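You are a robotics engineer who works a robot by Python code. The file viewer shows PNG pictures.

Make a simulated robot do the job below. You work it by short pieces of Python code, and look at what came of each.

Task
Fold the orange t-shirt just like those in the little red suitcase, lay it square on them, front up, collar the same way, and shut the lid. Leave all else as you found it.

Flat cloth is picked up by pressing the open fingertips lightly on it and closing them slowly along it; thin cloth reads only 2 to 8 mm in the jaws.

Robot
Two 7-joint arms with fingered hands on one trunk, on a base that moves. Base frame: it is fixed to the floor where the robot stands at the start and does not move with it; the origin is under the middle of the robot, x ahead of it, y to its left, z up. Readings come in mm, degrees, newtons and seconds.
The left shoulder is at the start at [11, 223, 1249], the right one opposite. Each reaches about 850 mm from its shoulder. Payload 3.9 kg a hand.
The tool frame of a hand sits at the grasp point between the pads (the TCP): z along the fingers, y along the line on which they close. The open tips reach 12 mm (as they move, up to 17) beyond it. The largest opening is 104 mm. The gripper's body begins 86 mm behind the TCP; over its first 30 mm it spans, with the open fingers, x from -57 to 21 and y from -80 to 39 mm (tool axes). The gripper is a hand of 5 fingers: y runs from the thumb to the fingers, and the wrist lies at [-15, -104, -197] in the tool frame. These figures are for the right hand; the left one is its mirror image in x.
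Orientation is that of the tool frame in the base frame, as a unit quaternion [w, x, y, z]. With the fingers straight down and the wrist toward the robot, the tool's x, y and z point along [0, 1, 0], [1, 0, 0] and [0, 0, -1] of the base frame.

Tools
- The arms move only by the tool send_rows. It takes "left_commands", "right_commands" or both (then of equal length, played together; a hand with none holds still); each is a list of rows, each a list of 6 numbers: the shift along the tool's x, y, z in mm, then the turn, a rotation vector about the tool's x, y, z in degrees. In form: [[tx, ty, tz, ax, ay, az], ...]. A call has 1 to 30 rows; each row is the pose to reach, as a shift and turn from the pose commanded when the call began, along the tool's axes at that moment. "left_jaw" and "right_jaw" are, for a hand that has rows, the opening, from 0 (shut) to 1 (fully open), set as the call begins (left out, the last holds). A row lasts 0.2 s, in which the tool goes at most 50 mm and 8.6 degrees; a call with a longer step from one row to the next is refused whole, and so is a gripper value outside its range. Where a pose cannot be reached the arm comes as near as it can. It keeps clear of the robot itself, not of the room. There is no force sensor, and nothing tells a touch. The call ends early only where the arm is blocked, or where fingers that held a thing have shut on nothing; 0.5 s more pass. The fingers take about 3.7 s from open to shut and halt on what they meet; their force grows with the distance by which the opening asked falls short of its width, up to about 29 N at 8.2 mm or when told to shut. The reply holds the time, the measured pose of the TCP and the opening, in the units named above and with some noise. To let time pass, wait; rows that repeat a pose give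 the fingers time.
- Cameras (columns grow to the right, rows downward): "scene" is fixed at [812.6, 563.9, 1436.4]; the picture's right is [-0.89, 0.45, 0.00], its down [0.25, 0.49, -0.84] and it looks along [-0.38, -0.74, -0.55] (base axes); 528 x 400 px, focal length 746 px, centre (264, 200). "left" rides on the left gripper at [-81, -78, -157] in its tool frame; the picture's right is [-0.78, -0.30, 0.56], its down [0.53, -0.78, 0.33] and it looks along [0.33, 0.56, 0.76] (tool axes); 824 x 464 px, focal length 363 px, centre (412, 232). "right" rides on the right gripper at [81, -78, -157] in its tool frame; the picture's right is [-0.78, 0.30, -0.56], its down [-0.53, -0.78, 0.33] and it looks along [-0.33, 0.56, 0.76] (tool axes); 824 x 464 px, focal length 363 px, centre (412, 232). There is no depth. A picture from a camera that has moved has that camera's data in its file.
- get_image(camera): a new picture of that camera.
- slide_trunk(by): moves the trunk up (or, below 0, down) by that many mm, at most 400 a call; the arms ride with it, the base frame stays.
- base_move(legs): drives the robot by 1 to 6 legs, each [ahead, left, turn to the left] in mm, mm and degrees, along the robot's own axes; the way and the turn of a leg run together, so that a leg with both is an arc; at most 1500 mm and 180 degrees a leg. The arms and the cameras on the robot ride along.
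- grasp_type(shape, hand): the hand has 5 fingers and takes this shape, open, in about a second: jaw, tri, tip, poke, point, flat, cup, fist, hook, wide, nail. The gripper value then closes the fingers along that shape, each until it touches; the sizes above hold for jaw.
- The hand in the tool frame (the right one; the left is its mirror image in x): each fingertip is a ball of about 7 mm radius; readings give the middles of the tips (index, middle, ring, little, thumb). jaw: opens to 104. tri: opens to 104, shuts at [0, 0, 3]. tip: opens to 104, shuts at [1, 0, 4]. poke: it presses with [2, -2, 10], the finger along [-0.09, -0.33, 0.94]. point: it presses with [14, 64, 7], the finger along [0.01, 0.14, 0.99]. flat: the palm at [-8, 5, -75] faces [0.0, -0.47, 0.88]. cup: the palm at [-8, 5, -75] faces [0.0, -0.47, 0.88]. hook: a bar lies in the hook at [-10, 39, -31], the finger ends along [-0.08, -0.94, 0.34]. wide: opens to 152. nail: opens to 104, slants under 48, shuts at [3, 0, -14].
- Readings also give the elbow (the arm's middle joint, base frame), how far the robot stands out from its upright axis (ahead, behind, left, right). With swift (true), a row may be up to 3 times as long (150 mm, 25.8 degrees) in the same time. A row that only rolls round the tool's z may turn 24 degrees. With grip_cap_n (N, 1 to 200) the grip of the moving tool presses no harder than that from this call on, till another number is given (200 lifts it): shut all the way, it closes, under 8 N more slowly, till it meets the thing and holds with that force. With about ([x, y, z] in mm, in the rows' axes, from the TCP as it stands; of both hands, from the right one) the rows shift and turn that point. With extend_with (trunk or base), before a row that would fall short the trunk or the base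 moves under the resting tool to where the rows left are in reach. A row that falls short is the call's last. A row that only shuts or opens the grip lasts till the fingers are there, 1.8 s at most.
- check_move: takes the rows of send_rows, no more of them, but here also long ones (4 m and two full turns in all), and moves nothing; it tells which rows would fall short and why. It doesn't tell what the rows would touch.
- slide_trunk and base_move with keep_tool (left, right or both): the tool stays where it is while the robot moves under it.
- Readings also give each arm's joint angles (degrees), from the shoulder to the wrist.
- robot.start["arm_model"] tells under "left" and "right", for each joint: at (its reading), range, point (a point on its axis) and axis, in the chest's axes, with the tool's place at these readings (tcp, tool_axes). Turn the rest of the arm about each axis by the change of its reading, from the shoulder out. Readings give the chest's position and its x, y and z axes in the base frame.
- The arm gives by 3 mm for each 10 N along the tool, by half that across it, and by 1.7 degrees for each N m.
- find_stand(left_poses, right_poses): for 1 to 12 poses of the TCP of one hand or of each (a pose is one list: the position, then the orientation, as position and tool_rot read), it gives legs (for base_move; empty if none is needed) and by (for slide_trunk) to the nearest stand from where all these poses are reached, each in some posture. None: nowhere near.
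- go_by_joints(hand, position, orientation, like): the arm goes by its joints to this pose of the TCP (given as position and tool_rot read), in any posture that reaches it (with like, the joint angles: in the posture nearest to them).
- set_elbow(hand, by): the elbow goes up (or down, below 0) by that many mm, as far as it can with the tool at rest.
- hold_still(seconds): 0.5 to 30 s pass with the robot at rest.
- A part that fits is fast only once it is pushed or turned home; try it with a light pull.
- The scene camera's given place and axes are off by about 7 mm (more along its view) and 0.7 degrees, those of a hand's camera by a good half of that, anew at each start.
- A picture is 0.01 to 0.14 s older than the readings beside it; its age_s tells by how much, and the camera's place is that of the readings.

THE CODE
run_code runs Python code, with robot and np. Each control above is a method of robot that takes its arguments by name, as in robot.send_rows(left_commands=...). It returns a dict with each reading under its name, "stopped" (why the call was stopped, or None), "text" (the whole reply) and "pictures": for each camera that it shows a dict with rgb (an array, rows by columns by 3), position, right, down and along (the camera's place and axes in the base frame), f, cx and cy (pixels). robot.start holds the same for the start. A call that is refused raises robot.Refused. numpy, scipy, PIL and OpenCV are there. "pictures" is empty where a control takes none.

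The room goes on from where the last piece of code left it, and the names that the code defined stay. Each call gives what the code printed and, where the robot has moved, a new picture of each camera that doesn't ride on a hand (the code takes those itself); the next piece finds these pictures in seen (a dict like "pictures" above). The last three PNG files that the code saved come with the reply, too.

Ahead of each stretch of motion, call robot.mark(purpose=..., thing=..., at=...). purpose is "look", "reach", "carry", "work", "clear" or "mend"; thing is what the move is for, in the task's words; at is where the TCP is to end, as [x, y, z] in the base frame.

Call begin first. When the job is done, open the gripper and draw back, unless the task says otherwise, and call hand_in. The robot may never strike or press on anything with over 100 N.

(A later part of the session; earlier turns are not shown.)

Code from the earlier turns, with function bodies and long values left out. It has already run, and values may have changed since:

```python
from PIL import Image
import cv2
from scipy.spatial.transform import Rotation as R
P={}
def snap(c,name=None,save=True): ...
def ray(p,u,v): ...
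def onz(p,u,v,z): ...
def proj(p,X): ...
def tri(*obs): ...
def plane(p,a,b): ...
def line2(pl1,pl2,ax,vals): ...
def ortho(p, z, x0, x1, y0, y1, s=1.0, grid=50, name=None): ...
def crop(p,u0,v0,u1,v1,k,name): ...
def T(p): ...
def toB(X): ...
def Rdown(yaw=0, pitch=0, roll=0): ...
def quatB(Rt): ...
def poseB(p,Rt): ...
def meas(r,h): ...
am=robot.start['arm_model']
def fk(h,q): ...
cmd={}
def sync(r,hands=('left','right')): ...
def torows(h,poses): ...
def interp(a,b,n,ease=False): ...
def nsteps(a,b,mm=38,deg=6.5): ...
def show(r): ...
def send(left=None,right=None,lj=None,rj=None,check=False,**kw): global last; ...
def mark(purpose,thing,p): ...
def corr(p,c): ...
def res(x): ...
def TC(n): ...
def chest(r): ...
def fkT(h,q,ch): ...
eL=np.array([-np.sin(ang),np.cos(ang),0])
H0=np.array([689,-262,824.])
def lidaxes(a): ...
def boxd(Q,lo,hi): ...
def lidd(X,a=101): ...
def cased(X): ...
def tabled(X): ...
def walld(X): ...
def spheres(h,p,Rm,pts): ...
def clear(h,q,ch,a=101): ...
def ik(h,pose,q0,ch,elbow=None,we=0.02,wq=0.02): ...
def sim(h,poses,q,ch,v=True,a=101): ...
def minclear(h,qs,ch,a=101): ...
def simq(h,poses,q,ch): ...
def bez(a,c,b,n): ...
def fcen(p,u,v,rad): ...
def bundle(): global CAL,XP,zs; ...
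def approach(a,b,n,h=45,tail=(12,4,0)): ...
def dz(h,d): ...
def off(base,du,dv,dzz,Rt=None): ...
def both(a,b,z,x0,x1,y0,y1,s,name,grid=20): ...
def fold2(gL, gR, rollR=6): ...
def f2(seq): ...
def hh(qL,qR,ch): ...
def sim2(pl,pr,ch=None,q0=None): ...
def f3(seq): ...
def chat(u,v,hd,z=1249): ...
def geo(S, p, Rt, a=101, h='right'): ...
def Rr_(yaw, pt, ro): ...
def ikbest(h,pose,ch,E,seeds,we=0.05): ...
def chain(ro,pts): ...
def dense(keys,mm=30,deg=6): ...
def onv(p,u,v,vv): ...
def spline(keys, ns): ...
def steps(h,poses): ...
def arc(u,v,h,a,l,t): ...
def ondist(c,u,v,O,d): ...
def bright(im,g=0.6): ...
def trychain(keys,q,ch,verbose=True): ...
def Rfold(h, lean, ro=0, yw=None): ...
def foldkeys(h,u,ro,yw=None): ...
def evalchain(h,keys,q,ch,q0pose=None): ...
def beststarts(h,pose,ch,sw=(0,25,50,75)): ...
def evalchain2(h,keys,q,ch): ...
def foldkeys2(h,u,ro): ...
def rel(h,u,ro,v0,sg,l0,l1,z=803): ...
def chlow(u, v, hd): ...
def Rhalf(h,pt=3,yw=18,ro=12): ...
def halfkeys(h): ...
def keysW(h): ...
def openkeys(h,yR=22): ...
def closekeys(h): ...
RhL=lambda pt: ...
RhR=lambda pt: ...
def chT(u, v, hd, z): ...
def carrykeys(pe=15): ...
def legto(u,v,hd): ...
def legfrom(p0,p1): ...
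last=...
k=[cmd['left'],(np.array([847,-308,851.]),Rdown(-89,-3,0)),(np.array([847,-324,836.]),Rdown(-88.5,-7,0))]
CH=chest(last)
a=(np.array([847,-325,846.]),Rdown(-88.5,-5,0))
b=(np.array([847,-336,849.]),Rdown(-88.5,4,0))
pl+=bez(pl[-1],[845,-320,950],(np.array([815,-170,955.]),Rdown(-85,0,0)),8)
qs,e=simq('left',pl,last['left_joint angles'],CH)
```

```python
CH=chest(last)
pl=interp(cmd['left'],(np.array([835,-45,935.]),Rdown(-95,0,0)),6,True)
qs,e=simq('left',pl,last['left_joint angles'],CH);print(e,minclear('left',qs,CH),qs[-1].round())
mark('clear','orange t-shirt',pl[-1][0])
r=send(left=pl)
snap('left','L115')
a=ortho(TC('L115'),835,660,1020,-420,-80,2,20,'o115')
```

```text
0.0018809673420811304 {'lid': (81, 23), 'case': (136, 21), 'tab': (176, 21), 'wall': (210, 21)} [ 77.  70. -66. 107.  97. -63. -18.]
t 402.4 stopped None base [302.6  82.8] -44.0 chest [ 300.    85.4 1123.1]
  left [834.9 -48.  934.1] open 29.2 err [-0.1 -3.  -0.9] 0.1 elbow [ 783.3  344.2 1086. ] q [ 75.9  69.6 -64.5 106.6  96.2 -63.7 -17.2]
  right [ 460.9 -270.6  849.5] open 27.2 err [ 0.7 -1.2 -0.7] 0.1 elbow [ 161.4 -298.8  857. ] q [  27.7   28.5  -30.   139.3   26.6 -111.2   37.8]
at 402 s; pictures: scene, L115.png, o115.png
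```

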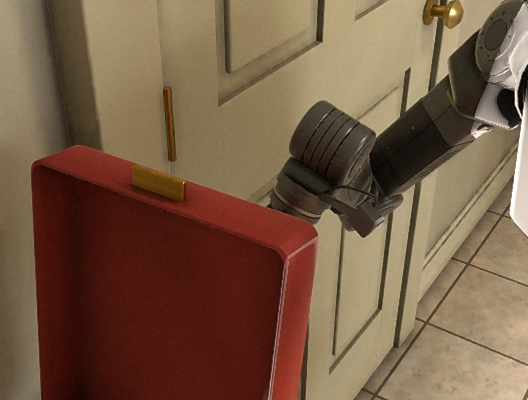

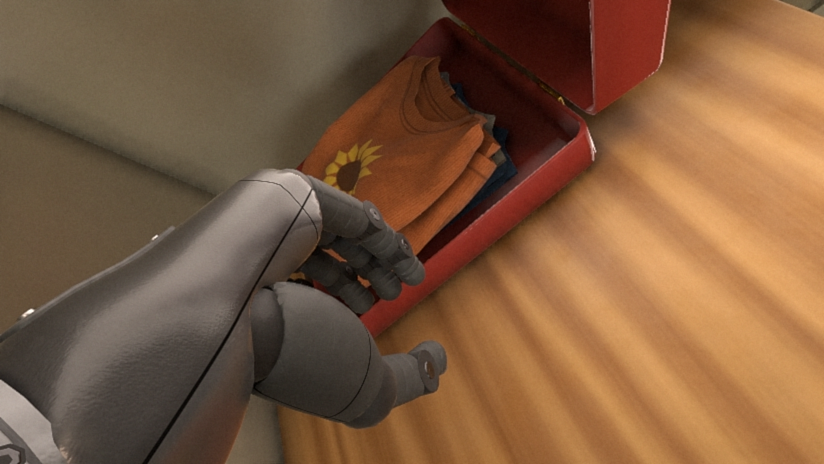

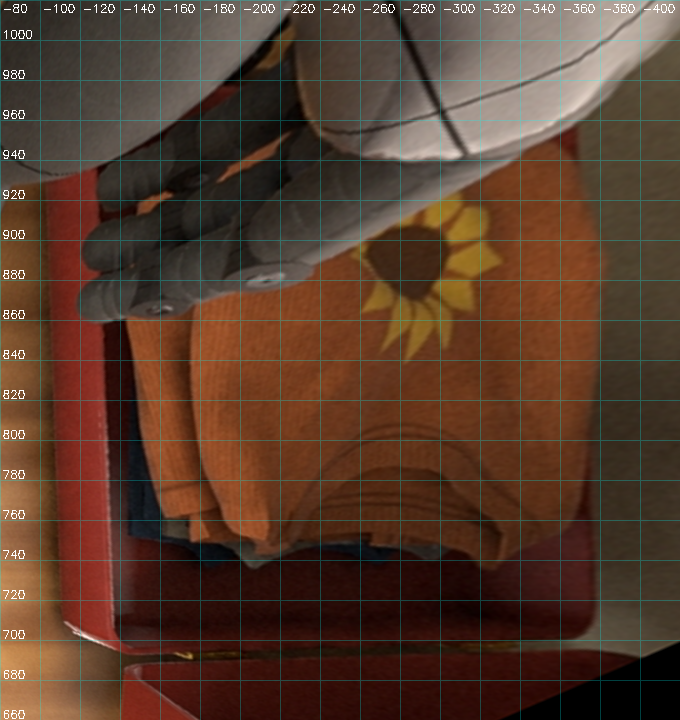

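```python
print(H0,eL,lidaxes(0),lidaxes(101))
CH=chest(last)
def lidpose(phi,r,ins=12,n0=26,beta=15,alpha=0,dphi=0):
    d,n=lidaxes(phi);p=H0+d*r+n*n0+eL*(127-ins)
    d2,n2=lidaxes(phi+dphi)
    z=-eL;y=-n2;x=np.cross(y,z);Rt=np.stack([x,y,z],1)
    Rt=R.from_rotvec(n2*np.radians(beta)).as_matrix()@Rt@R.from_euler('x',-alpha,degrees=True).as_matrix()
    return p,Rt
p,Rt=lidpose(0,235);print(p,Rt[:,2],p+Rt@[15,-104,-197])
for r_,be,al in [(235,15,0),(235,25,-10),(200,20,0),(250,30,0)]:
    ks=[lidpose(101,r_,-45,beta=be,alpha=al)]+[lidpose(ph,r_,beta=be,alpha=al) for ph in (101,85,70,55,40,25,12,4)]
    print(r_,be,al)
    for s,q,er in beststarts('left',ks[0],CH,(45,70,95,120)):
        qs,e=simq('left',dense(ks,40,8),q,CH);Q=np.array(qs);rg=np.array(am['left']['range'],float)
        print('  ',s,round(er),q.round().astype(int).tolist(),fkT('left',q,CH)[2][3],'e',round(e),np.minimum(Q-rg[:,0],rg[:,1]-Q).min(0).round().astype(int).tolist(),minclear('left',qs,CH)['tab'],qs[-1].round().astype(int).tolist())
```

```text
[ 689. -262.  824.] [-0.  1.  0.] (array([1., 0., 0.]), array([0., 0., 1.])) (array([-0.2, -0. ,  1. ]), array([-1. , -0. , -0.2]))
[ 920.5 -140.1  850. ] [ 0.3 -1.   0. ] [849.5  44.3 954. ]
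235 15 0
   45 19 [14, 43, -63, 144, 99, 65, -6] [663.8 335.9 874.2] e 13 [47, 57, 0, 0, 0, 42, 59] (9, 5) [112, 55, -144, 102, 164, 13, 113]
   70 19 [55, 46, -106, 144, 104, 96, 1] [768.  250.7 963. ] e 13 [47, 62, 0, 0, 0, 17, 59] (33, 20) [112, 55, -144, 102, 164, 13, 113]
   95 19 [78, 37, -130, 144, 111, 115, 7] [ 794.   173.  1029.2] e 13 [47, 55, 0, 0, 0, 0, 59] (33, 20) [112, 55, -144, 102, 164, 13, 113]
   120 19 [78, 37, -130, 144, 111, 115, 7] [ 794.   173.  1029.2] e 13 [47, 55, 0, 0, 0, 0, 59] (33, 20) [112, 55, -144, 102, 164, 13, 113]
235 25 -10
   45 0 [-2, 43, -40, 143, 92, 39, 11] [621.2 383.1 873.6] e 0 [69, 56, 35, 4, 0, 69, 71] (-6, 5) [83, 62, -112, 105, 164, 28, 101]
   70 0 [27, 56, -73, 143, 96, 63, 13] [722.6 348.6 939.7] e 0 [87, 69, 35, 4, 0, 53, 71] (27, 20) [83, 62, -112, 105, 164, 28, 101]
   95 0 [67, 54, -117, 143, 101, 88, 17] [ 788.3  274.7 1017.5] e 0 [87, 68, 33, 4, 0, 28, 71] (27, 20) [83, 62, -112, 105, 164, 28, 101]
   120 0 [92, 39, -146, 143, 107, 111, 23] [ 806.1  175.  1092.3] e 0 [69, 55, 6, 4, 4, 5, 63] (27, 20) [90, 61, -121, 105, 160, 29, 109]
200 20 0
   45 0 [7, 45, -58, 141, 94, 61, 3] [648.2 361.2 876.6] e 11 [54, 57, 0, 5, 0, 46, 55] (0, 5) [112, 53, -147, 110, 164, 27, 117]
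   70 0 [40, 50, -94, 141, 99, 85, 6] [740.2 301.  935.9] e 11 [54, 64, 0, 5, 0, 31, 55] (29, 20) [112, 53, -147, 110, 164, 27, 117]
   95 0 [71, 42, -127, 141, 106, 108, 11] [ 789.3  209.8 1005.7] e 11 [54, 58, 0, 5, 0, 8, 55] (29, 20) [112, 53, -147, 110, 164, 27, 117]
   120 0 [77, 38, -134, 141, 109, 115, 14] [ 793.9  180.2 1025.8] e 11 [54, 55, 0, 5, 0, 1, 55] (29, 20) [112, 53, -147, 110, 164, 27, 117]
250 30 0
   45 0 [14, 42, -62, 142, 91, 63, 7] [662.9 330.7 871.1] e 18 [53, 55, 0, 5, 0, 49, 47] (1, 5) [111, 50, -147, 104, 164, 30, 125]
   70 0 [46, 47, -95, 142, 97, 88, 8] [750.1 271.2 939. ] e 18 [53, 61, 0, 5, 0, 28, 47] (30, 20) [111, 50, -147, 104, 164, 30, 125]
   95 0 [75, 39, -126, 142, 103, 112, 12] [ 792.1  184.  1018.7] e 18 [53, 55, 0, 5, 0, 4, 47] (30, 20) [111, 50, -147, 104, 164, 30, 125]
   120 0 [78, 37, -129, 142, 104, 115, 13] [ 793.9  170.5 1030. ] e 18 [53, 54, 0, 5, 0, 1, 47] (30, 20) [111, 50, -147, 104, 164, 30, 125]
at 402 s; pictures: none, as the robot has not moved
```

```python
def lidpose2(phi,r,out=0,pitch=58,g=38,beta=10,dphi=0,ins=14,nt=-9):
    # thumb tip under the rim, fingers over the outer face
    d,n=lidaxes(phi);d2,n2=lidaxes(phi+dphi)
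    B=np.stack([d2,eL,n2],1);Rt=B@Rdown(-90+beta,pitch,0)
    th=H0+d*r+n*nt+eL*(127-ins+out)
    return th-Rt@np.array([0,-g,3]),Rt
qRp=np.array(last['right_joint angles']);rg=np.array(am['left']['range'],float)
def tryl(ks,ch,sws=(45,70,95)):
    for s,q,er in beststarts('left',ks[0],ch,sws):
        qs,e=simq('left',dense(ks,45,9),q,ch);Q=np.array(qs)
        print('  ',s,round(er),q.round().astype(int).tolist(),fkT('left',q,ch)[2][3].round(),'e',round(e),np.minimum(Q-rg[:,0],rg[:,1]-Q).min(0).round().astype(int).tolist(),minclear('left',qs,ch)['tab'],'hh',min(hh(q_,qRp,ch)[0] for q_ in qs[::2]))
for st in [(302.6,82.8,-44),(275,135,-36),(255,160,-36)]:
    ch=chT(*st,1123);print(st,clear('right',qRp,ch))
    print(' v1');tryl([lidpose(101,235,-45,beta=15,alpha=-10)]+[lidpose(ph,235,beta=15,alpha=-10) for ph in (101,80,60,40,20,4)],ch,(50,75))
    print(' v2');tryl([lidpose2(101,235,75)]+[lidpose2(ph,235) for ph in (101,80,60,40,20,4)],ch,(50,75))
```

```text
(302.6, 82.8, -44) {'lid': (106, 23), 'case': (187, 21), 'tab': (91, 21), 'wall': (51, 5)}
 v1
   50 20 [0, 45, -42, 144, 101, 40, 2] [634. 383. 880.] e 9 [74, 60, 37, 0, 0, 65, 78] (11, 5) hh 118
   75 20 [46, 58, -92, 144, 103, 72, 10] [757. 326. 976.] e 9 [83, 72, 37, 0, 0, 40, 78] (27, 20) hh 118
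 v2
   50 38 [-8, 30, -4, 144, 96, -29, -155] [566. 368. 840.] e 25 [65, 28, 124, 0, 78, 57, 35] (-51, 5) hh 86
   75 38 [5, 61, -29, 144, 52, 7, -105] [692. 410. 956.] e 25 [75, 52, 119, 0, 47, 80, 75] (-1, 5) hh 86
(275, 135, -36) {'lid': (86, 19), 'case': (164, 21), 'tab': (88, 21), 'wall': (87, 5)}
 v1
   50 0 [27, 38, -56, 137, 127, 43, -14] [634. 385. 877.] e 0 [74, 52, 31, 11, 0, 69, 72] (19, 5) hh 79
   75 0 [55, 46, -86, 137, 124, 63, 4] [715. 364. 967.] e 0 [74, 59, 31, 11, 0, 52, 72] (27, 20) hh 79
 v2
   50 0 [27, 41, -39, 140, 31, -22, -81] [645. 395. 890.] e 0 [93, 50, 46, 9, 93, 78, 88] (27, 5) hh 52
   75 0 [55, 54, -70, 140, -29, -21, -12] [715. 405. 992.] e 0 [107, 57, 71, 9, 138, 87, 129] (47, 13) hh 52
(255, 160, -36) {'lid': (105, 19), 'case': (182, 21), 'tab': (90, 21), 'wall': (112, 5)}
 v1
   50 0 [30, 36, -55, 131, 130, 41, -13] [623. 388. 878.] e 0 [74, 49, 32, 17, 0, 71, 71] (23, 5) hh 94
   75 0 [57, 43, -85, 131, 126, 60, 5] [699. 373. 969.] e 0 [74, 57, 32, 17, 0, 55, 71] (27, 20) hh 94
 v2
   50 0 [32, 39, -41, 134, 35, -20, -84] [637. 398. 894.] e 0 [90, 49, 41, 15, 94, 74, 86] (37, 5) hh 73
   75 0 [58, 51, -72, 134, -29, -19, -9] [703. 410. 995.] e 0 [105, 51, 71, 15, 137, 82, 125] (47, 13) hh 73
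at 402 s; pictures: none, as the robot has not moved
```

```python
def drawlid(cam,phi,name,k=1):
    im=cv2.resize(cam['rgb'],None,fx=k,fy=k,interpolation=cv2.INTER_CUBIC).copy();im=np.clip(im*1.4,0,255).astype(np.uint8);d,n=lidaxes(phi)
    C=lambda r,e,m:H0+d*r+eL*e+n*m
    for e in (127,-127):
        for a,b in [((0,e,0),(297,e,0)),((0,e,52),(297,e,52)),((0,e,0),(0,e,52)),((297,e,0),(297,e,52))]:
            X=np.linspace(C(*a),C(*b),30);ok=(X-np.array(cam['position']))@np.array(cam['along'])>30
            for u,v in proj(cam,X[ok]):cv2.circle(im,(int(u*k),int(v*k)),1,(0,255,0),-1)
    Image.fromarray(im).save(name+'.png')
snap('scene','S115',False)
drawlid(TC('L115'),101,'d1');drawlid(TC('S115'),101,'d2',2)
for be in (25,32):
    ks=[lidpose2(101,235,80,g=51,beta=be,nt=-17)]+[lidpose2(ph,235,g=51,beta=be,nt=-17 if ph>90 else -11) for ph in (101,80,60,40,20,5)]
    print(be,ks[0][0],ks[1][0],ks[-1][0]);tryl(ks,CH,(55,75,95))
```

```text
25 [ 609.8  -93.5 1059.5] [ 612.2 -173.4 1059.5] [ 927.7 -164.1  879.1]
   55 12 [-14, 10, -1, 144, 102, -41, -172] [459. 316. 808.] e 0 [58, 20, 123, 1, 81, 70, 13] (-46, 5) hh 76
   75 12 [10, 61, -42, 144, 63, 22, -126] [698. 398. 952.] e 0 [84, 60, 92, 1, 30, 96, 4] (21, 5) hh 76
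   95 12 [67, 69, -106, 144, 81, 47, -140] [ 775.  349. 1051.] e 0 [97, 77, 44, 1, 58, 69, 18] (55, 13) hh 76
32 [ 609.3  -92.1 1062.1] [ 611.7 -172.  1062.1] [ 930.2 -162.6  879.3]
   55 0 [-4, 48, -27, 144, 27, 16, -95] [635. 401. 895.] e 0 [71, 43, 110, 5, 96, 103, 77] (-24, 5) hh 76
   75 0 [16, 62, -52, 144, 64, 30, -130] [711. 390. 961.] e 0 [86, 66, 96, 5, 54, 91, 35] (43, 5) hh 76
   95 0 [58, 67, -99, 144, 77, 49, -140] [ 770.  349. 1033.] e 0 [106, 75, 51, 5, 51, 64, 26] (54, 13) hh 76
at 402 s; pictures: d1.png, d2.png
```

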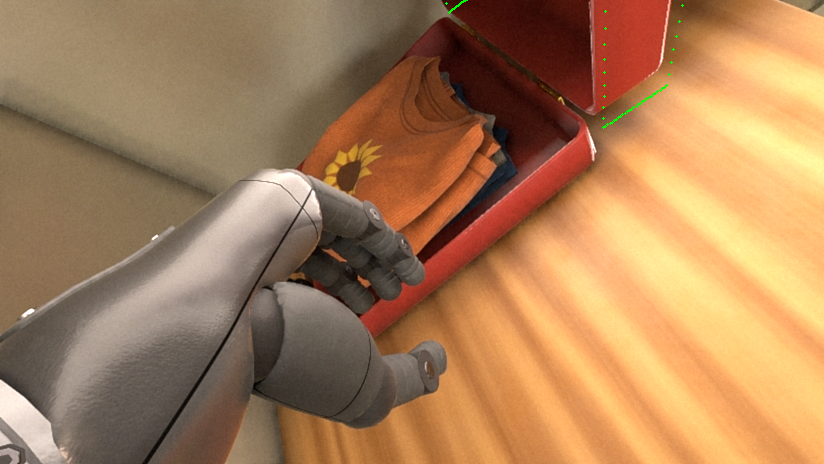

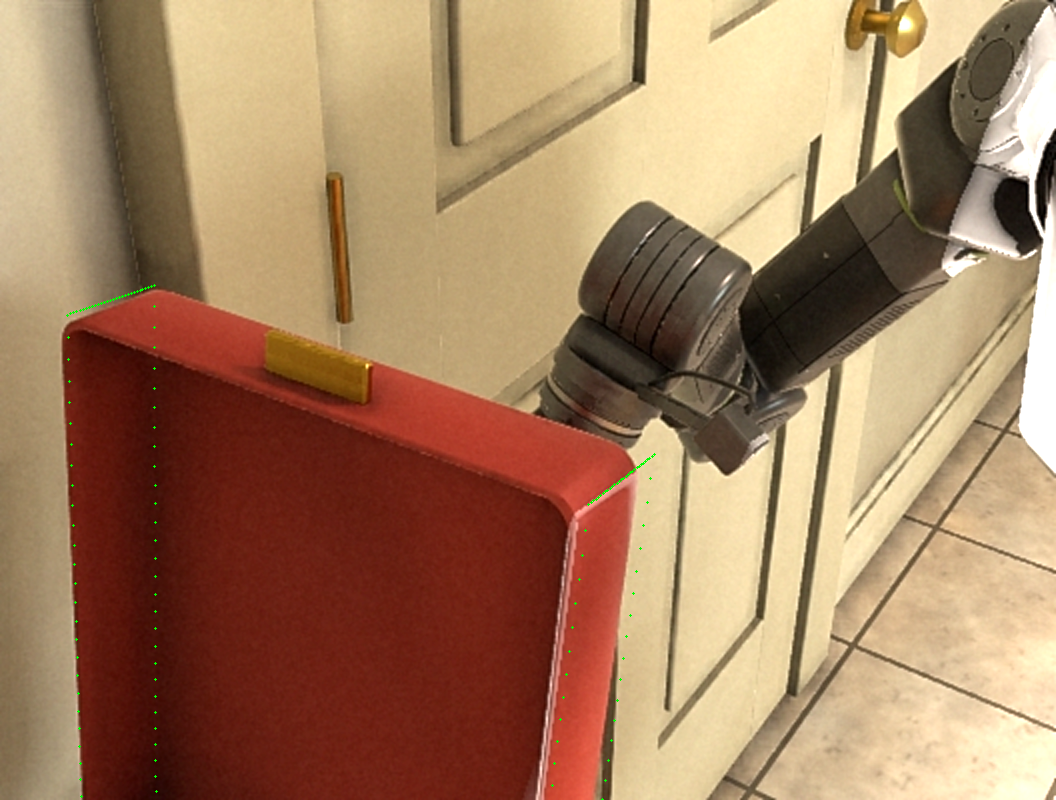

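```python
crop(P['L115'],540,0,700,180,5,'c115');crop(P['L114'],660,200,824,360,5,'c114')
for z in (1190,1245):
    ch=chT(302.6,82.8,-44,z)
    for be in (15,25):
        ks=[lidpose2(101,235,80,g=51,beta=be,nt=-17)]+[lidpose2(ph,235,g=51,beta=be,nt=-17 if ph>90 else -11) for ph in (101,80,60,40,20,5)]
        print(z,be);tryl(ks,ch,(60,85))
```

```text
1190 15
   60 0 [-8, 51, -29, 142, 62, 5, -129] [629. 423. 976.] e 0 [63, 46, 116, 6, 38, 82, 44] (54, 5) hh 76
   85 0 [26, 67, -70, 142, 89, 29, -150] [ 722.  395. 1059.] e 0 [98, 74, 65, 6, 55, 78, 5] (58, 13) hh 76
1190 25
   60 0 [-6, 50, -34, 135, 29, 19, -99] [629. 417. 971.] e 0 [68, 60, 97, 13, 100, 91, 73] (55, 13) hh 79
   85 0 [27, 64, -73, 135, 67, 38, -133] [ 721.  385. 1046.] e 0 [96, 72, 76, 13, 78, 79, 32] (55, 13) hh 79
1245 15
   60 0 [-11, 49, -34, 132, 26, 13, -98] [ 614.  426. 1024.] e 0 [64, 60, 75, 15, 113, 75, 75] (58, 13) hh 102
   85 0 [21, 63, -72, 132, 73, 32, -138] [ 708.  394. 1092.] e 0 [90, 66, 58, 15, 79, 69, 23] (58, 13) hh 102
1245 25
   60 0 [-8, 47, -38, 126, 20, 28, -94] [ 615.  415. 1015.] e 0 [65, 59, 92, 22, 110, 83, 79] (55, 13) hh 105
   85 0 [22, 60, -75, 126, 56, 42, -126] [ 707.  381. 1078.] e 0 [91, 66, 69, 22, 87, 73, 44] (55, 13) hh 105
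at 402 s; pictures: c115.png, c114.png
```

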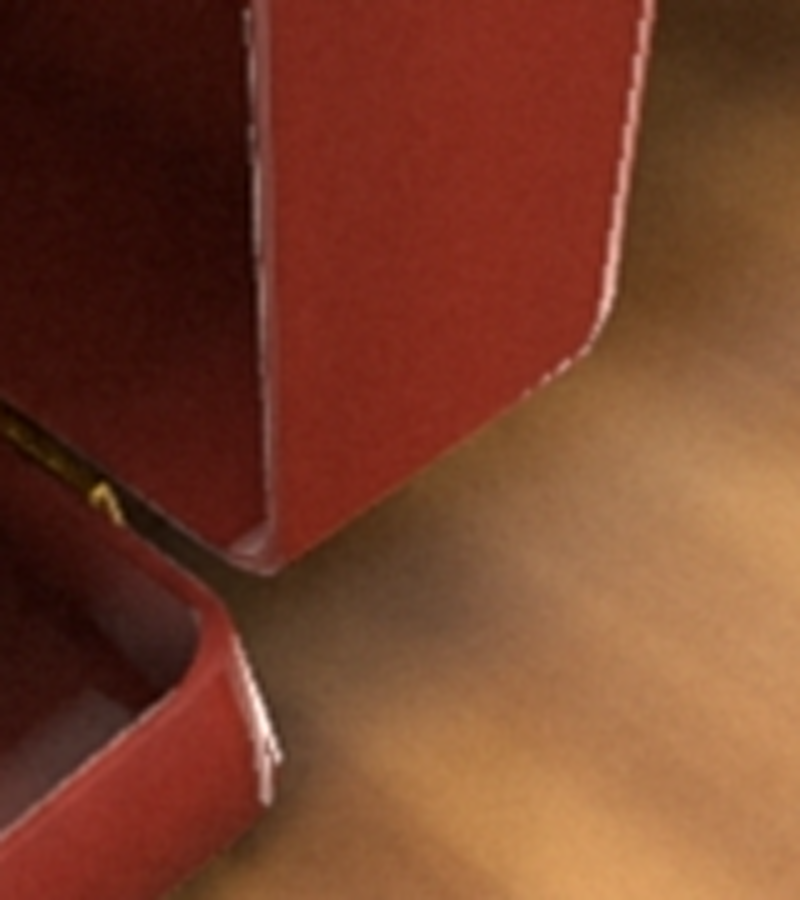

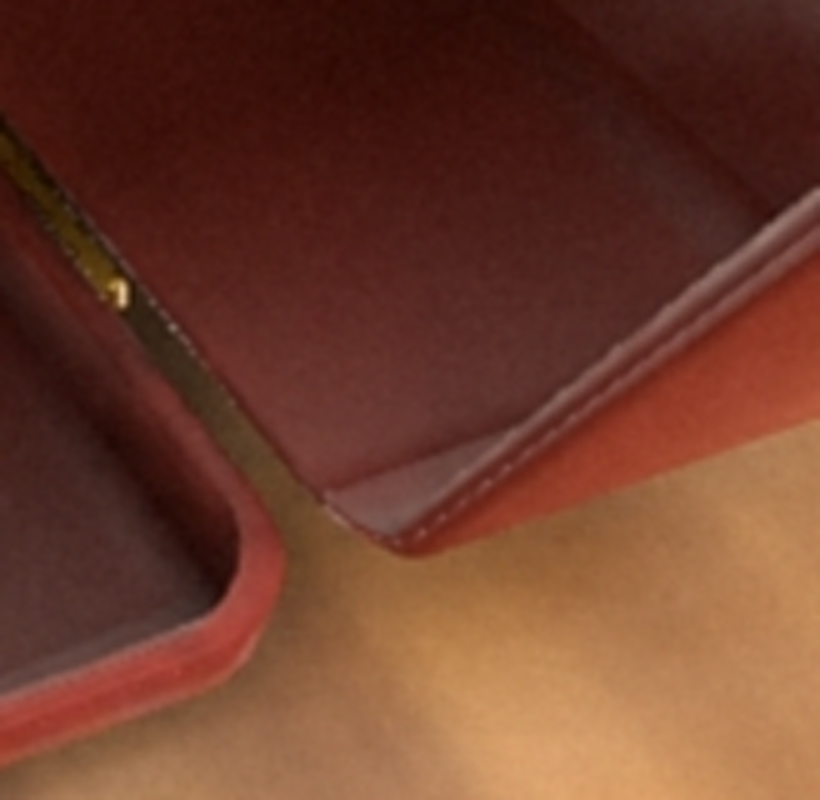

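```python
import inspect
snap('scene','S_pre',save=False); snap('left','L_pre',save=False); snap('right','R_pre',save=False)
drawlid(TC('S_pre'),101,'a',2)
drawlid(TC('L_pre'),101,'b',1.5)
drawlid(TC('R_pre'),101,'c',1.5)
show(last)
print(last['text'])
```

```text
t 402.4 stopped None base [302.6  82.8] -44.0 chest [ 300.    85.4 1123.1]
  left [834.9 -48.  934.1] open 29.2 err [-0.1 -3.  -0.9] 0.1 elbow [ 783.3  344.2 1086. ] q [ 75.9  69.6 -64.5 106.6  96.2 -63.7 -17.2]
  right [ 460.9 -270.6  849.5] open 27.2 err [ 0.7 -1.2 -0.7] 0.1 elbow [ 161.4 -298.8  857. ] q [  27.7   28.5  -30.   139.3   26.6 -111.2   37.8]
time: 402.4
left_position: [743.0, 383.7, 934.1]
left_tool_rot: [-0.001, 0.975, 0.221, 0.0]
left_opening: 29.2
left_shape: jaw
left_fingertips: [[-5.7, 21.0, 3.3], [11.5, 21.6, 3.8], [28.4, 21.7, -0.5], [43.3, 23.4, -11.3], [0.3, -22.6, 3.0]]
left_joint angles: [75.9, 69.6, -64.5, 106.6, 96.2, -63.7, -17.2]
left_elbow: [499.0, 695.0, 1086.0]
right_position: [534.5, 1.7, 849.5]
right_tool_rot: [-0.036, 0.72, 0.692, -0.036]
right_opening: 27.2
right_shape: jaw
right_fingertips: [[5.3, 19.3, 4.0], [-11.0, 20.4, 4.9], [-28.0, 20.1, 1.0], [-43.1, 22.5, -12.2], [0.0, -22.5, 3.3]]
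right_joint angles: [27.7, 28.5, -30.0, 139.3, 26.6, -111.2, 37.8]
right_elbow: [291.0, -175.0, 857.0]
left joints allow a turn about the tool's z of: [160.0, -170.0]
trunk travel left (down, up): [-238.0, 153.0]
robot x, y, heading: [218.3, 225.3, -13.4]
stands out: [540.0, 400.0, 600.0, 440.0]
chest position: [214.8, 226.2, 1123.1]
chest axes: [[0.9682, -0.2349, -0.0855], [0.2357, 0.9718, -0.0009], [0.0833, -0.0193, 0.9963]]
at 402 s; pictures: a.png, b.png, c.png
```

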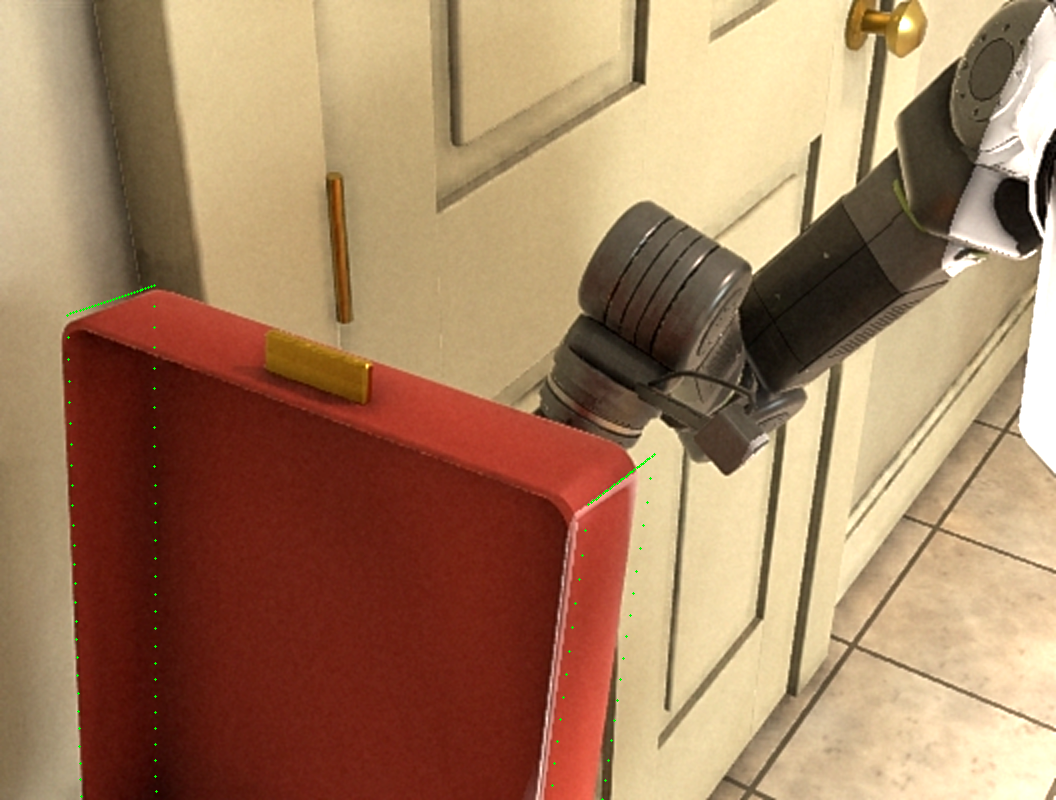

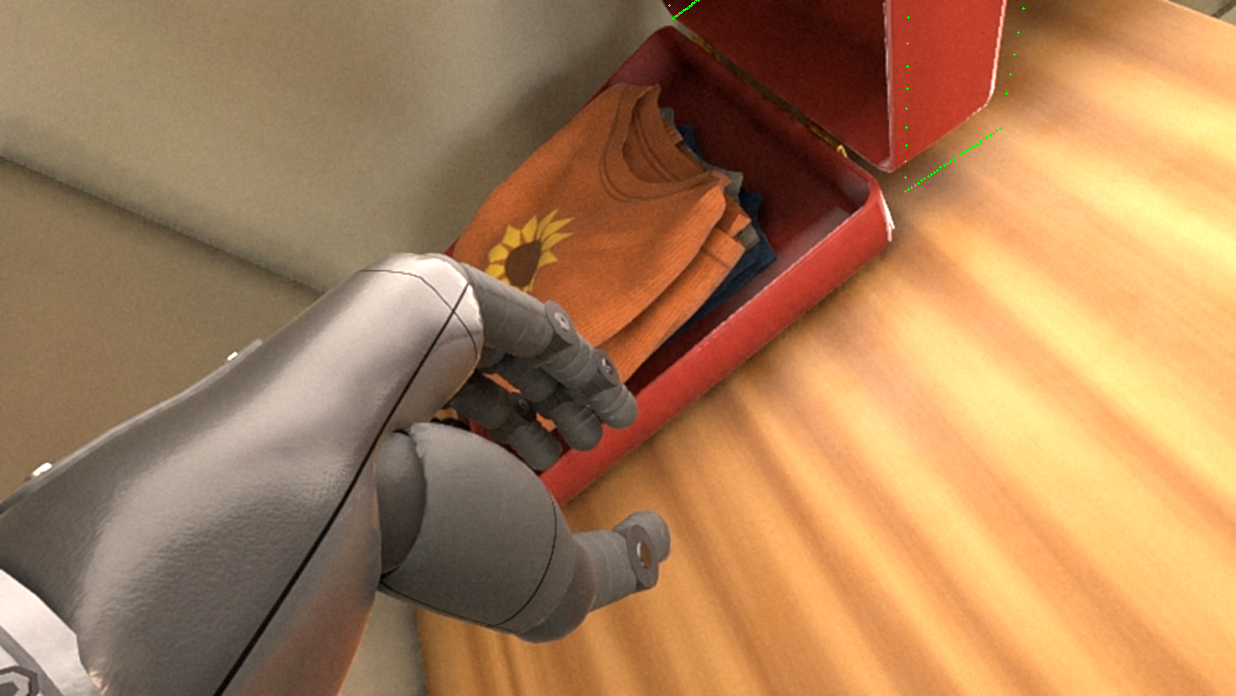

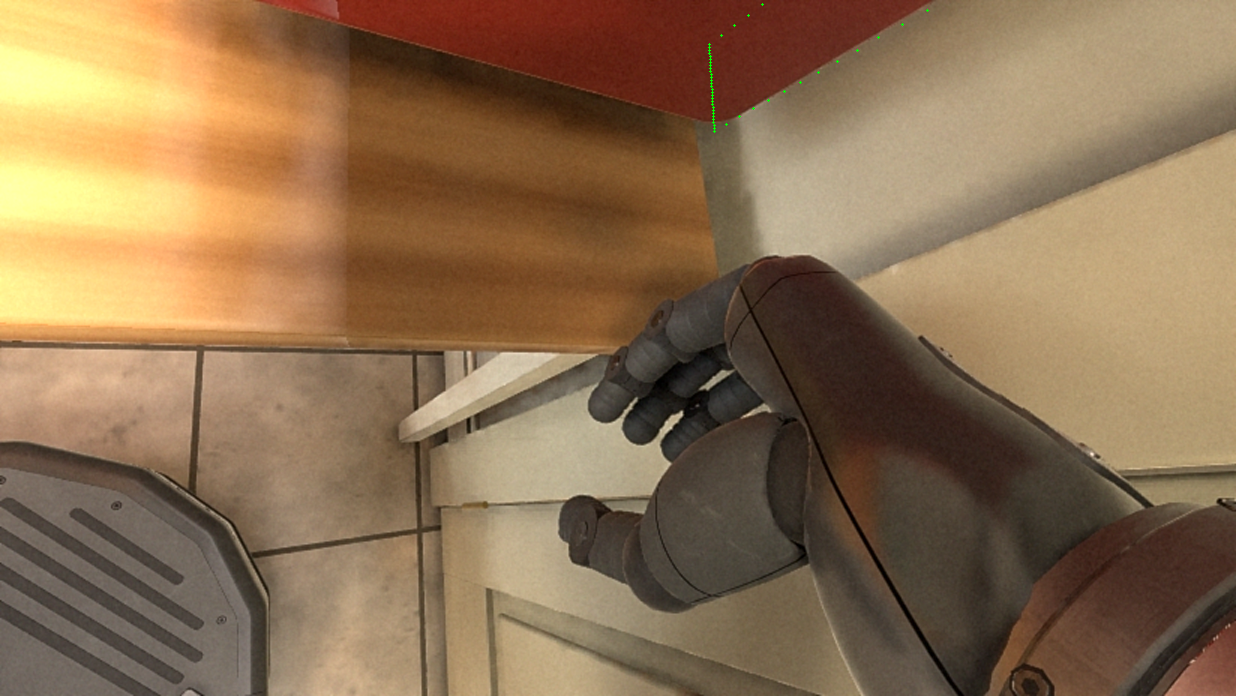

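```python
qL=np.array(last['left_joint angles']);qR=np.array(last['right_joint angles'])
ch2=chT(302.6,82.8,-44,1245)
p0=(cmd['left'][0]+[0,0,122],cmd['left'][1])
q0,e=ik('left',p0,qL,ch2);print(q0.round(),e)
qRp,e=ik('right',(cmd['right'][0]+[0,0,122],cmd['right'][1]),qR,ch2);print(qRp.round(),e,clear('right',qRp,ch2))
rg=np.array(am['left']['range'],float);print(rg)
def LP(phi,out=0,nt=-11,r=235,**k):
    kk=dict(g=51,beta=25,ins=18,nt=nt);kk.update(k);return lidpose2(phi,r,out,**kk)
pre=LP(101,80,-17)
print(pre[0],pre[1].round(2), np.degrees(R.from_matrix(p0[1].T@pre[1]).magnitude()), R.from_matrix(p0[1].T@pre[1]).as_rotvec(degrees=True))
path=dense([p0,pre],30,6);qs,e=simq('left',path,q0,ch2);print(len(path),e)
for q,po in zip(qs,path): print(po[0].round(),q.round(),fkT('left',q,ch2)[2][3].round(),clear('left',q,ch2))
keys=[pre,LP(101,0,-17)]+[LP(p) for p in (90,80,70,60,50,40,30,20,10,5)]
q=qs[-1]
for a,b in zip(keys[:-1],keys[1:]):
    q_,e=simq('left',dense([a,b],30,6),q,ch2);q=q_[-1];print(b[0].round(),round(e,1),q.round(),fkT('left',q,ch2)[2][3].round(),hh(q,qRp,ch2))
```

```text
[ 73.  66. -67. 101.  97. -64. -20.] 0.001540357518102807
[  25.   29.  -30.  135.   27. -109.   37.] 0.0008306900013926489 {'lid': (87, 19), 'case': (248, 21), 'tab': (210, 21), 'wall': (59, 5)}
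[[ -66.  170.]
 [ -23.  147.]
 [-147.  147.]
 [   2.  144.]
 [-164.  164.]
 [-115.  115.]
 [-172.  172.]]
[ 609.9  -97.5 1059.5] [[-0.2 -0.9  0.5]
 [ 0.4 -0.5 -0.8]
 [ 0.9  0.1  0.5]] 123.19179613387504 [-56.6 105.1  30.4]
21 0.010109010980156277
[ 824.  -47. 1057.] [ 72.  69. -67. 107.  93. -58. -19.] [ 768.  358. 1211.] {'lid': (169, 21), 'case': (257, 21), 'tab': (299, 21), 'wall': (238, 13)}
[ 814.  -50. 1057.] [ 71.  71. -67. 113.  88. -53. -17.] [ 763.  371. 1211.] {'lid': (155, 21), 'case': (258, 21), 'tab': (299, 21), 'wall': (261, 13)}
[ 803.  -52. 1057.] [ 69.  73. -67. 118.  81. -48. -15.] [ 757.  381. 1212.] {'lid': (142, 21), 'case': (258, 21), 'tab': (299, 21), 'wall': (283, 20)}
[ 792.  -55. 1057.] [ 67.  75. -67. 123.  74. -44. -13.] [ 753.  391. 1212.] {'lid': (129, 21), 'case': (258, 21), 'tab': (299, 21), 'wall': (300, 20)}
[ 781.  -57. 1058.] [ 65.  76. -68. 128.  65. -40.  -9.] [ 748.  399. 1211.] {'lid': (116, 21), 'case': (257, 21), 'tab': (298, 21), 'wall': (310, 5)}
[ 771.  -60. 1058.] [ 62.  77. -67. 132.  54. -36.  -4.] [ 744.  405. 1210.] {'lid': (103, 21), 'case': (256, 21), 'tab': (296, 22), 'wall': (314, 5)}
[ 760.  -62. 1058.] [ 57.  78. -67. 135.  41. -34.   2.] [ 740.  410. 1206.] {'lid': (91, 21), 'case': (254, 21), 'tab': (291, 22), 'wall': (317, 20)}
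[ 749.  -65. 1058.] [ 52.  78. -65. 138.  27. -32.   8.] [ 737.  414. 1201.] {'lid': (80, 21), 'case': (253, 21), 'tab': (287, 22), 'wall': (318, 20)}
[ 739.  -67. 1058.] [ 46.  78. -64. 140.  13. -31.  15.] [ 734.  416. 1193.] {'lid': (69, 21), 'case': (250, 21), 'tab': (269, 23), 'wall': (319, 20)}
[ 728.  -70. 1058.] [ 40.  77. -62. 142.  -2. -31.  20.] [ 731.  417. 1183.] {'lid': (59, 21), 'case': (248, 21), 'tab': (250, 23), 'wall': (320, 20)}
[ 717.  -72. 1058.] [ 34.  76. -60. 142. -15. -31.  24.] [ 728.  418. 1172.] {'lid': (51, 21), 'case': (245, 21), 'tab': (232, 23), 'wall': (321, 21)}
[ 706.  -75. 1058.] [ 28.  74. -59. 143. -29. -31.  28.] [ 724.  419. 1159.] {'lid': (44, 21), 'case': (243, 21), 'tab': (214, 23), 'wall': (321, 21)}
[ 696.  -77. 1059.] [ 23.  73. -58. 142. -41. -31.  31.] [ 718.  419. 1145.] {'lid': (40, 21), 'case': (241, 21), 'tab': (197, 23), 'wall': (320, 21)}
[ 685.  -80. 1059.] [ 19.  71. -57. 141. -54. -31.  34.] [ 712.  418. 1131.] {'lid': (38, 21), 'case': (239, 21), 'tab': (180, 23), 'wall': (320, 21)}
[ 674.  -82. 1059.] [ 16.  68. -57. 140. -67. -30.  38.] [ 706.  417. 1117.] {'lid': (38, 21), 'case': (237, 22), 'tab': (164, 23), 'wall': (319, 21)}
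[ 664.  -85. 1059.] [ 14.  66. -58. 138. -79. -31.  42.] [ 702.  415. 1106.] {'lid': (37, 21), 'case': (231, 23), 'tab': (149, 23), 'wall': (318, 21)}
[ 653.  -87. 1059.] [ 14.  65. -60. 136. -91. -32.  46.] [ 699.  411. 1096.] {'lid': (36, 21), 'case': (218, 23), 'tab': (136, 23), 'wall': (317, 21)}
[ 642.  -90. 1059.] [  14.   63.  -63.  133. -101.  -33.   50.] [ 698.  406. 1089.] {'lid': (35, 21), 'case': (205, 23), 'tab': (123, 23), 'wall': (315, 21)}
[ 631.  -92. 1059.] [  16.   62.  -66.  131. -110.  -36.   53.] [ 698.  399. 1082.] {'lid': (34, 21), 'case': (192, 23), 'tab': (112, 23), 'wall': (313, 21)}
[ 621.  -95. 1059.] [  17.   60.  -69.  128. -118.  -38.   55.] [ 699.  391. 1075.] {'lid': (34, 21), 'case': (179, 23), 'tab': (103, 23), 'wall': (311, 21)}
[ 610.  -97. 1060.] [  19.   58.  -71.  125. -126.  -40.   56.] [ 700.  383. 1070.] {'lid': (36, 21), 'case': (165, 23), 'tab': (96, 23), 'wall': (309, 21)}
[ 612. -177. 1060.] 0.0 [  25.   45.  -69.  117. -121.  -32.   54.] [ 696.  316. 1026.] (76, 20, 23)
[ 653. -176. 1069.] 0.0 [  27.   47.  -67.  116. -116.  -34.   64.] [ 705.  321. 1038.] (109, 20, 23)
[ 696. -175. 1071.] 0.0 [  29.   49.  -65.  114. -112.  -36.   75.] [ 713.  325. 1050.] (151, 18, 23)
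[ 739. -174. 1066.] 0.0 [  31.   51.  -64.  111. -109.  -38.   86.] [ 720.  328. 1060.] (190, 19, 23)
[ 780. -172. 1053.] 0.0 [  32.   52.  -64.  106. -107.  -39.   98.] [ 725.  328. 1067.] (229, 19, 23)
[ 818. -171. 1034.] 0.0 [  34.   52.  -65.  100. -106.  -39.  110.] [ 729.  324. 1071.] (271, 19, 23)
[ 853. -170. 1008.] 0.0 [  36.   51.  -66.   94. -105.  -40.  122.] [ 731.  317. 1072.] (291, 23, 21)
[ 882. -169.  976.] 0.0 [  37.   50.  -67.   86. -105.  -40.  135.] [ 733.  307. 1070.] (305, 23, 21)
[ 905. -169.  940.] 0.0 [  39.   47.  -70.   78. -106.  -39.  148.] [ 734.  293. 1066.] (319, 23, 21)
[ 922. -168.  900.] 0.0 [  40.   44.  -73.   69. -107.  -39.  162.] [ 733.  276. 1060.] (328, 0, 23)
[ 928. -168.  879.] 0.0 [  41.   42.  -75.   65. -108.  -40.  169.] [ 732.  265. 1056.] (328, 0, 23)
at 402 s; pictures: none, as the robot has not moved
```

```python
pre=LP(101,90,-17)
for s,qg,er in beststarts('left',pre,ch2,(60,75,90)):
    print('swivel',s,qg.round(),round(er,1),fkT('left',qg,ch2)[2][3].round())
    N=22
    ts=np.linspace(0,1,N+1)[1:]
    path=[fkT('left',q0+(qg-q0)*t,ch2)[:2] for t in ts]
    pp=[p0]+path
    print(' steps',max(np.linalg.norm(a[0]-b[0]) for a,b in zip(pp[:-1],pp[1:])).round(1),max(np.degrees(R.from_matrix(a[1].T@b[1]).magnitude()) for a,b in zip(pp[:-1],pp[1:])).round(1))
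    qs,e=simq('left',path,q0,ch2)
    for q,po in list(zip(qs,path))[1::2]: print('   ',po[0].round(),q.round(),clear('left',q,ch2),hh(q,qRp,ch2)[0])
```

```text
swivel 60 [-10.  47. -36. 126.  17.  28. -92.] 0.0 [ 608.  421. 1016.]
 steps 23.9 5.9
    [ 835.  -70. 1026.] [ 69.  65. -68. 103.  91. -54. -26.] {'lid': (164, 21), 'case': (223, 21), 'tab': (267, 21), 'wall': (230, 13)} 296
    [ 828.  -94. 1001.] [ 65.  64. -69. 106.  84. -44. -32.] {'lid': (142, 21), 'case': (196, 21), 'tab': (242, 21), 'wall': (248, 13)} 285
    [ 817. -115.  982.] [ 60.  63. -71. 108.  77. -33. -37.] {'lid': (117, 19), 'case': (175, 21), 'tab': (221, 21), 'wall': (254, 20)} 280
    [ 799. -133.  970.] [ 55.  62. -71. 110.  67. -24. -40.] {'lid': (88, 19), 'case': (160, 21), 'tab': (206, 21), 'wall': (244, 20)} 272
    [ 778. -146.  966.] [ 47.  61. -68. 112.  53. -16. -40.] {'lid': (59, 19), 'case': (151, 21), 'tab': (184, 23), 'wall': (239, 20)} 247
    [ 753. -153.  969.] [ 35.  59. -59. 115.  39. -10. -42.] {'lid': (31, 19), 'case': (148, 21), 'tab': (152, 23), 'wall': (241, 20)} 222
    [ 726. -155.  978.] [ 22.  55. -50. 117.  29.  -4. -48.] {'lid': (9, 19), 'case': (148, 22), 'tab': (127, 23), 'wall': (250, 20)} 200
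    [ 697. -148.  993.] [ 12.  52. -43. 119.  22.   3. -55.] {'lid': (-17, 21), 'case': (154, 22), 'tab': (108, 23), 'wall': (262, 21)} 180
    [ 668. -135. 1013.] [  2.  49. -37. 121.  16.  10. -64.] {'lid': (-4, 21), 'case': (159, 23), 'tab': (97, 23), 'wall': (276, 21)} 150
    [ 639. -114. 1035.] [ -6.  46. -33. 124.  11.  18. -73.] {'lid': (15, 21), 'case': (163, 23), 'tab': (93, 23), 'wall': (295, 21)} 127
    [ 610.  -87. 1060.] [-14.  44. -30. 126.   6.  27. -81.] {'lid': (45, 21), 'case': (174, 23), 'tab': (96, 23), 'wall': (319, 21)} 115
swivel 75 [   4.   56.  -55.  126.   43.   35. -115.] 0.0 [ 667.  407. 1052.]
 steps 22.9 6.1
    [ 833.  -67. 1027.] [ 69.  66. -68. 103.  92. -54. -28.] {'lid': (162, 21), 'case': (224, 21), 'tab': (268, 21), 'wall': (228, 13)} 300
    [ 826.  -87. 1002.] [ 64.  65. -69. 106.  88. -44. -37.] {'lid': (140, 21), 'case': (197, 21), 'tab': (243, 21), 'wall': (245, 13)} 293
    [ 813. -106.  982.] [ 60.  65. -70. 108.  83. -34. -45.] {'lid': (115, 21), 'case': (175, 21), 'tab': (221, 21), 'wall': (262, 20)} 292
    [ 796. -122.  969.] [ 55.  64. -71. 110.  78. -24. -52.] {'lid': (88, 19), 'case': (158, 21), 'tab': (204, 21), 'wall': (254, 20)} 275
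    [ 774. -135.  963.] [ 51.  63. -72. 112.  70. -14. -58.] {'lid': (59, 19), 'case': (147, 21), 'tab': (185, 23), 'wall': (250, 20)} 250
    [ 748. -143.  964.] [ 42.  62. -68. 115.  59.  -7. -61.] {'lid': (31, 21), 'case': (141, 21), 'tab': (152, 23), 'wall': (252, 20)} 226
    [ 719. -145.  972.] [ 30.  60. -60. 117.  50.  -1. -67.] {'lid': (2, 21), 'case': (142, 21), 'tab': (126, 23), 'wall': (260, 20)} 204
    [ 690. -142.  987.] [ 20.  58. -54. 119.  44.   6. -76.] {'lid': (-9, 21), 'case': (153, 22), 'tab': (107, 23), 'wall': (272, 21)} 179
    [ 661. -131. 1007.] [ 11.  56. -49. 121.  39.  14. -85.] {'lid': (2, 21), 'case': (164, 23), 'tab': (96, 23), 'wall': (283, 21)} 149
    [ 634. -113. 1032.] [  3.  54. -46. 124.  35.  22. -95.] {'lid': (19, 21), 'case': (165, 23), 'tab': (92, 23), 'wall': (299, 21)} 126
    [ 610.  -87. 1060.] [  -4.   52.  -44.  126.   30.   31. -104.] {'lid': (45, 21), 'case': (174, 23), 'tab': (96, 23), 'wall': (319, 21)} 115
swivel 90 [  28.   61.  -83.  126.   59.   46. -128.] 0.0 [ 718.  377. 1091.]
 steps 21.1 6.4
    [ 832.  -67. 1029.] [ 69.  66. -67. 103.  93. -54. -30.] {'lid': (162, 21), 'case': (226, 21), 'tab': (270, 21), 'wall': (228, 13)} 301
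    [ 824.  -88. 1005.] [ 64.  65. -68. 106.  90. -44. -39.] {'lid': (138, 21), 'case': (201, 21), 'tab': (246, 21), 'wall': (244, 13)} 295
    [ 811. -107.  987.] [ 60.  65. -69. 108.  86. -34. -49.] {'lid': (113, 21), 'case': (179, 21), 'tab': (225, 21), 'wall': (262, 20)} 290
    [ 793. -123.  975.] [ 55.  64. -71. 110.  83. -25. -59.] {'lid': (86, 21), 'case': (163, 21), 'tab': (209, 21), 'wall': (253, 20)} 271
    [ 769. -136.  969.] [ 51.  64. -72. 112.  80. -15. -69.] {'lid': (57, 21), 'case': (151, 21), 'tab': (187, 23), 'wall': (250, 20)} 246
    [ 742. -144.  970.] [ 49.  63. -76. 115.  76.  -4. -79.] {'lid': (27, 21), 'case': (145, 21), 'tab': (154, 23), 'wall': (253, 20)} 222
    [ 713. -146.  977.] [ 43.  63. -75. 117.  70.   5. -86.] {'lid': (-2, 21), 'case': (146, 21), 'tab': (128, 23), 'wall': (262, 20)} 200
    [ 684. -142.  991.] [ 36.  62. -74. 119.  65.  14. -96.] {'lid': (-7, 21), 'case': (156, 22), 'tab': (109, 23), 'wall': (273, 21)} 171
    [ 655. -131. 1011.] [  30.   61.  -73.  121.   61.   23. -105.] {'lid': (3, 21), 'case': (163, 23), 'tab': (97, 23), 'wall': (284, 21)} 143
    [ 630. -113. 1034.] [  24.   61.  -72.  124.   58.   32. -115.] {'lid': (21, 21), 'case': (165, 23), 'tab': (93, 23), 'wall': (299, 21)} 123
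    [ 610.  -87. 1060.] [  18.   60.  -72.  126.   54.   42. -124.] {'lid': (45, 21), 'case': (174, 23), 'tab': (96, 23), 'wall': (319, 21)} 115
at 402 s; pictures: none, as the robot has not moved
```

```python
from scipy.optimize import least_squares
def mkpath(qg,N=22,bow=(0,0,0)):
    ts=np.linspace(0,1,N+1)[1:];out=[];Qs=[]
    for t in ts:
        pt=p0[0]*(1-t)+pre[0]*t+np.array(bow)*np.sin(np.pi*t)
        qn=q0+(qg-q0)*t
        s=least_squares(lambda q:np.r_[(fkT('left',q,ch2)[0]-pt),(q-qn)*np.array([.1,.1,.1,.2,.1,.3,.1])],qn,bounds=(rg[:,0]+8,rg[:,1]-8))
        out.append(fkT('left',s.x,ch2)[:2]);Qs.append(s.x)
    out[-1]=pre
    return out,Qs
for s,qg,er in beststarts('left',pre,ch2,(80,)):
  for bow in [(0,0,0),(0,-10,-30),(0,15,-30)]:
    path,Qs=mkpath(qg,22,bow)
    pp=[p0]+path
    print(bow,' steps',max(np.linalg.norm(a[0]-b[0]) for a,b in zip(pp[:-1],pp[1:])).round(1),max(np.degrees(R.from_matrix(a[1].T@b[1]).magnitude()) for a,b in zip(pp[:-1],pp[1:])).round(1))
    qs,e=simq('left',path,q0,ch2)
    for q,po,Q in list(zip(qs,path,Qs))[1::2]: print('   ',po[0].round(),q.round(),Q.round(),clear('left',q,ch2)['lid'],clear('left',q,ch2)['tab'],hh(q,qRp,ch2)[0])
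```

```text
(0, 0, 0)  steps 10.4 9.9
    [ 815.  -49. 1057.] [ 69.  70. -65. 107. 100. -55. -27.] [ 69.  70. -65. 107. 100. -55. -27.] (160, 21) (301, 21) 312
    [ 794.  -53. 1057.] [ 65.  74. -64. 113. 102. -46. -35.] [ 65.  74. -63. 113. 101. -46. -35.] (137, 21) (303, 21) 291
    [ 774.  -57. 1058.] [ 62.  77. -64. 119. 101. -37. -43.] [ 60.  77. -62. 119. 101. -37. -43.] (115, 21) (299, 22) 267
    [ 753.  -61. 1058.] [ 58.  80. -65. 125.  97. -27. -51.] [ 55.  79. -61. 125.  97. -28. -51.] (93, 21) (293, 22) 243
    [ 733.  -64. 1058.] [ 55.  82. -67. 131.  90. -17. -60.] [ 49.  81. -61. 131.  89. -18. -60.] (75, 21) (283, 23) 220
    [ 712.  -68. 1058.] [ 50.  83. -70. 135.  76.  -6. -69.] [ 42.  82. -61. 135.  78.  -8. -71.] (64, 21) (242, 23) 202
    [ 692.  -72. 1059.] [ 34.  81. -61. 136.  64.   3. -82.] [ 35.  81. -62. 136.  65.   3. -83.] (58, 20) (204, 23) 176
    [ 671.  -76. 1059.] [ 28.  79. -62. 134.  56.  13. -95.] [ 28.  79. -62. 134.  56.  13. -95.] (60, 21) (173, 23) 158
    [ 651.  -80. 1059.] [  22.   74.  -63.  132.   51.   22. -105.] [  21.   74.  -62.  132.   51.   22. -105.] (56, 21) (144, 23) 145
    [ 630.  -84. 1059.] [  17.   67.  -64.  129.   50.   31. -114.] [  16.   67.  -62.  129.   49.   30. -113.] (48, 21) (118, 23) 131
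    [ 610.  -87. 1060.] [  12.   59.  -64.  126.   49.   38. -120.] [  11.   59.  -63.  126.   49.   38. -120.] (45, 21) (96, 23) 115
(0, -10, -30)  steps 11.5 9.0
    [ 815.  -52. 1049.] [ 69.  69. -66. 106.  99. -55. -28.] [ 69.  69. -65. 106.  99. -55. -28.] (157, 21) (292, 21) 309
    [ 794.  -58. 1041.] [ 65.  72. -65. 112. 100. -46. -35.] [ 64.  72. -64. 112.  99. -46. -35.] (131, 21) (286, 21) 291
    [ 774.  -64. 1035.] [ 60.  74. -66. 117.  98. -36. -44.] [ 58.  74. -63. 117.  98. -37. -43.] (106, 21) (277, 22) 267
    [ 753.  -70. 1031.] [ 56.  76. -67. 123.  94. -27. -52.] [ 53.  76. -63. 123.  94. -28. -52.] (83, 21) (267, 22) 244
    [ 733.  -74. 1028.] [ 52.  78. -69. 128.  87. -16. -61.] [ 47.  77. -63. 128.  87. -18. -61.] (63, 21) (258, 23) 223
    [ 712.  -78. 1029.] [ 47.  79. -70. 131.  74.  -6. -69.] [ 40.  78. -63. 131.  76.  -8. -72.] (53, 21) (218, 23) 205
    [ 692.  -81. 1031.] [ 32.  77. -62. 132.  62.   2. -80.] [ 33.  77. -63. 132.  66.   2. -83.] (47, 20) (183, 23) 179
    [ 671.  -84. 1036.] [ 25.  75. -61. 132.  55.  12. -92.] [ 27.  75. -63. 132.  57.  12. -94.] (53, 21) (154, 23) 161
    [ 651.  -85. 1043.] [  19.   71.  -61.  130.   50.   21. -103.] [  21.   71.  -63.  130.   52.   21. -104.] (50, 21) (131, 23) 146
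    [ 630.  -86. 1051.] [  14.   65.  -60.  128.   48.   29. -111.] [  15.   66.  -62.  128.   49.   30. -112.] (46, 21) (111, 23) 131
    [ 610.  -87. 1060.] [   9.   58.  -60.  126.   47.   37. -118.] [  11.   59.  -63.  126.   49.   38. -120.] (45, 21) (96, 23) 115
(0, 15, -30)  steps 11.9 9.8
    [ 815.  -45. 1049.] [ 69.  70. -66. 107. 100. -55. -27.] [ 69.  70. -66. 107. 100. -55. -27.] (160, 21) (292, 21) 313
    [ 794.  -45. 1041.] [ 64.  74. -65. 113. 101. -46. -35.] [ 64.  74. -65. 113. 101. -46. -35.] (138, 21) (286, 21) 296
    [ 774.  -45. 1035.] [ 60.  77. -66. 118. 101. -37. -43.] [ 58.  77. -64. 118. 100. -37. -43.] (116, 21) (278, 22) 275
    [ 753.  -47. 1031.] [ 57.  80. -67. 124.  97. -27. -51.] [ 53.  80. -63. 124.  96. -28. -51.] (97, 21) (269, 22) 253
    [ 733.  -50. 1028.] [ 53.  83. -70. 130.  89. -17. -60.] [ 47.  82. -63. 130.  89. -18. -60.] (82, 21) (261, 22) 233
    [ 712.  -53. 1029.] [ 49.  84. -72. 134.  76.  -7. -69.] [ 40.  83. -63. 134.  78.  -8. -71.] (73, 20) (227, 23) 213
    [ 692.  -59. 1031.] [ 33.  83. -64. 135.  65.   3. -83.] [ 33.  83. -64. 135.  66.   3. -83.] (67, 20) (191, 23) 188
    [ 671.  -65. 1036.] [ 28.  80. -65. 134.  57.  13. -95.] [ 26.  80. -64. 134.  56.  12. -95.] (72, 21) (161, 23) 169
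    [ 651.  -72. 1043.] [  23.   75.  -66.  131.   52.   22. -106.] [  20.   75.  -63.  131.   51.   22. -104.] (64, 21) (136, 23) 154
    [ 630.  -79. 1051.] [  18.   68.  -66.  129.   51.   31. -114.] [  15.   68.  -62.  129.   49.   30. -113.] (53, 21) (113, 23) 136
    [ 610.  -87. 1060.] [  13.   59.  -65.  126.   50.   39. -121.] [  11.   59.  -63.  126.   49.   38. -120.] (45, 21) (96, 23) 115
at 402 s; pictures: none, as the robot has not moved
```

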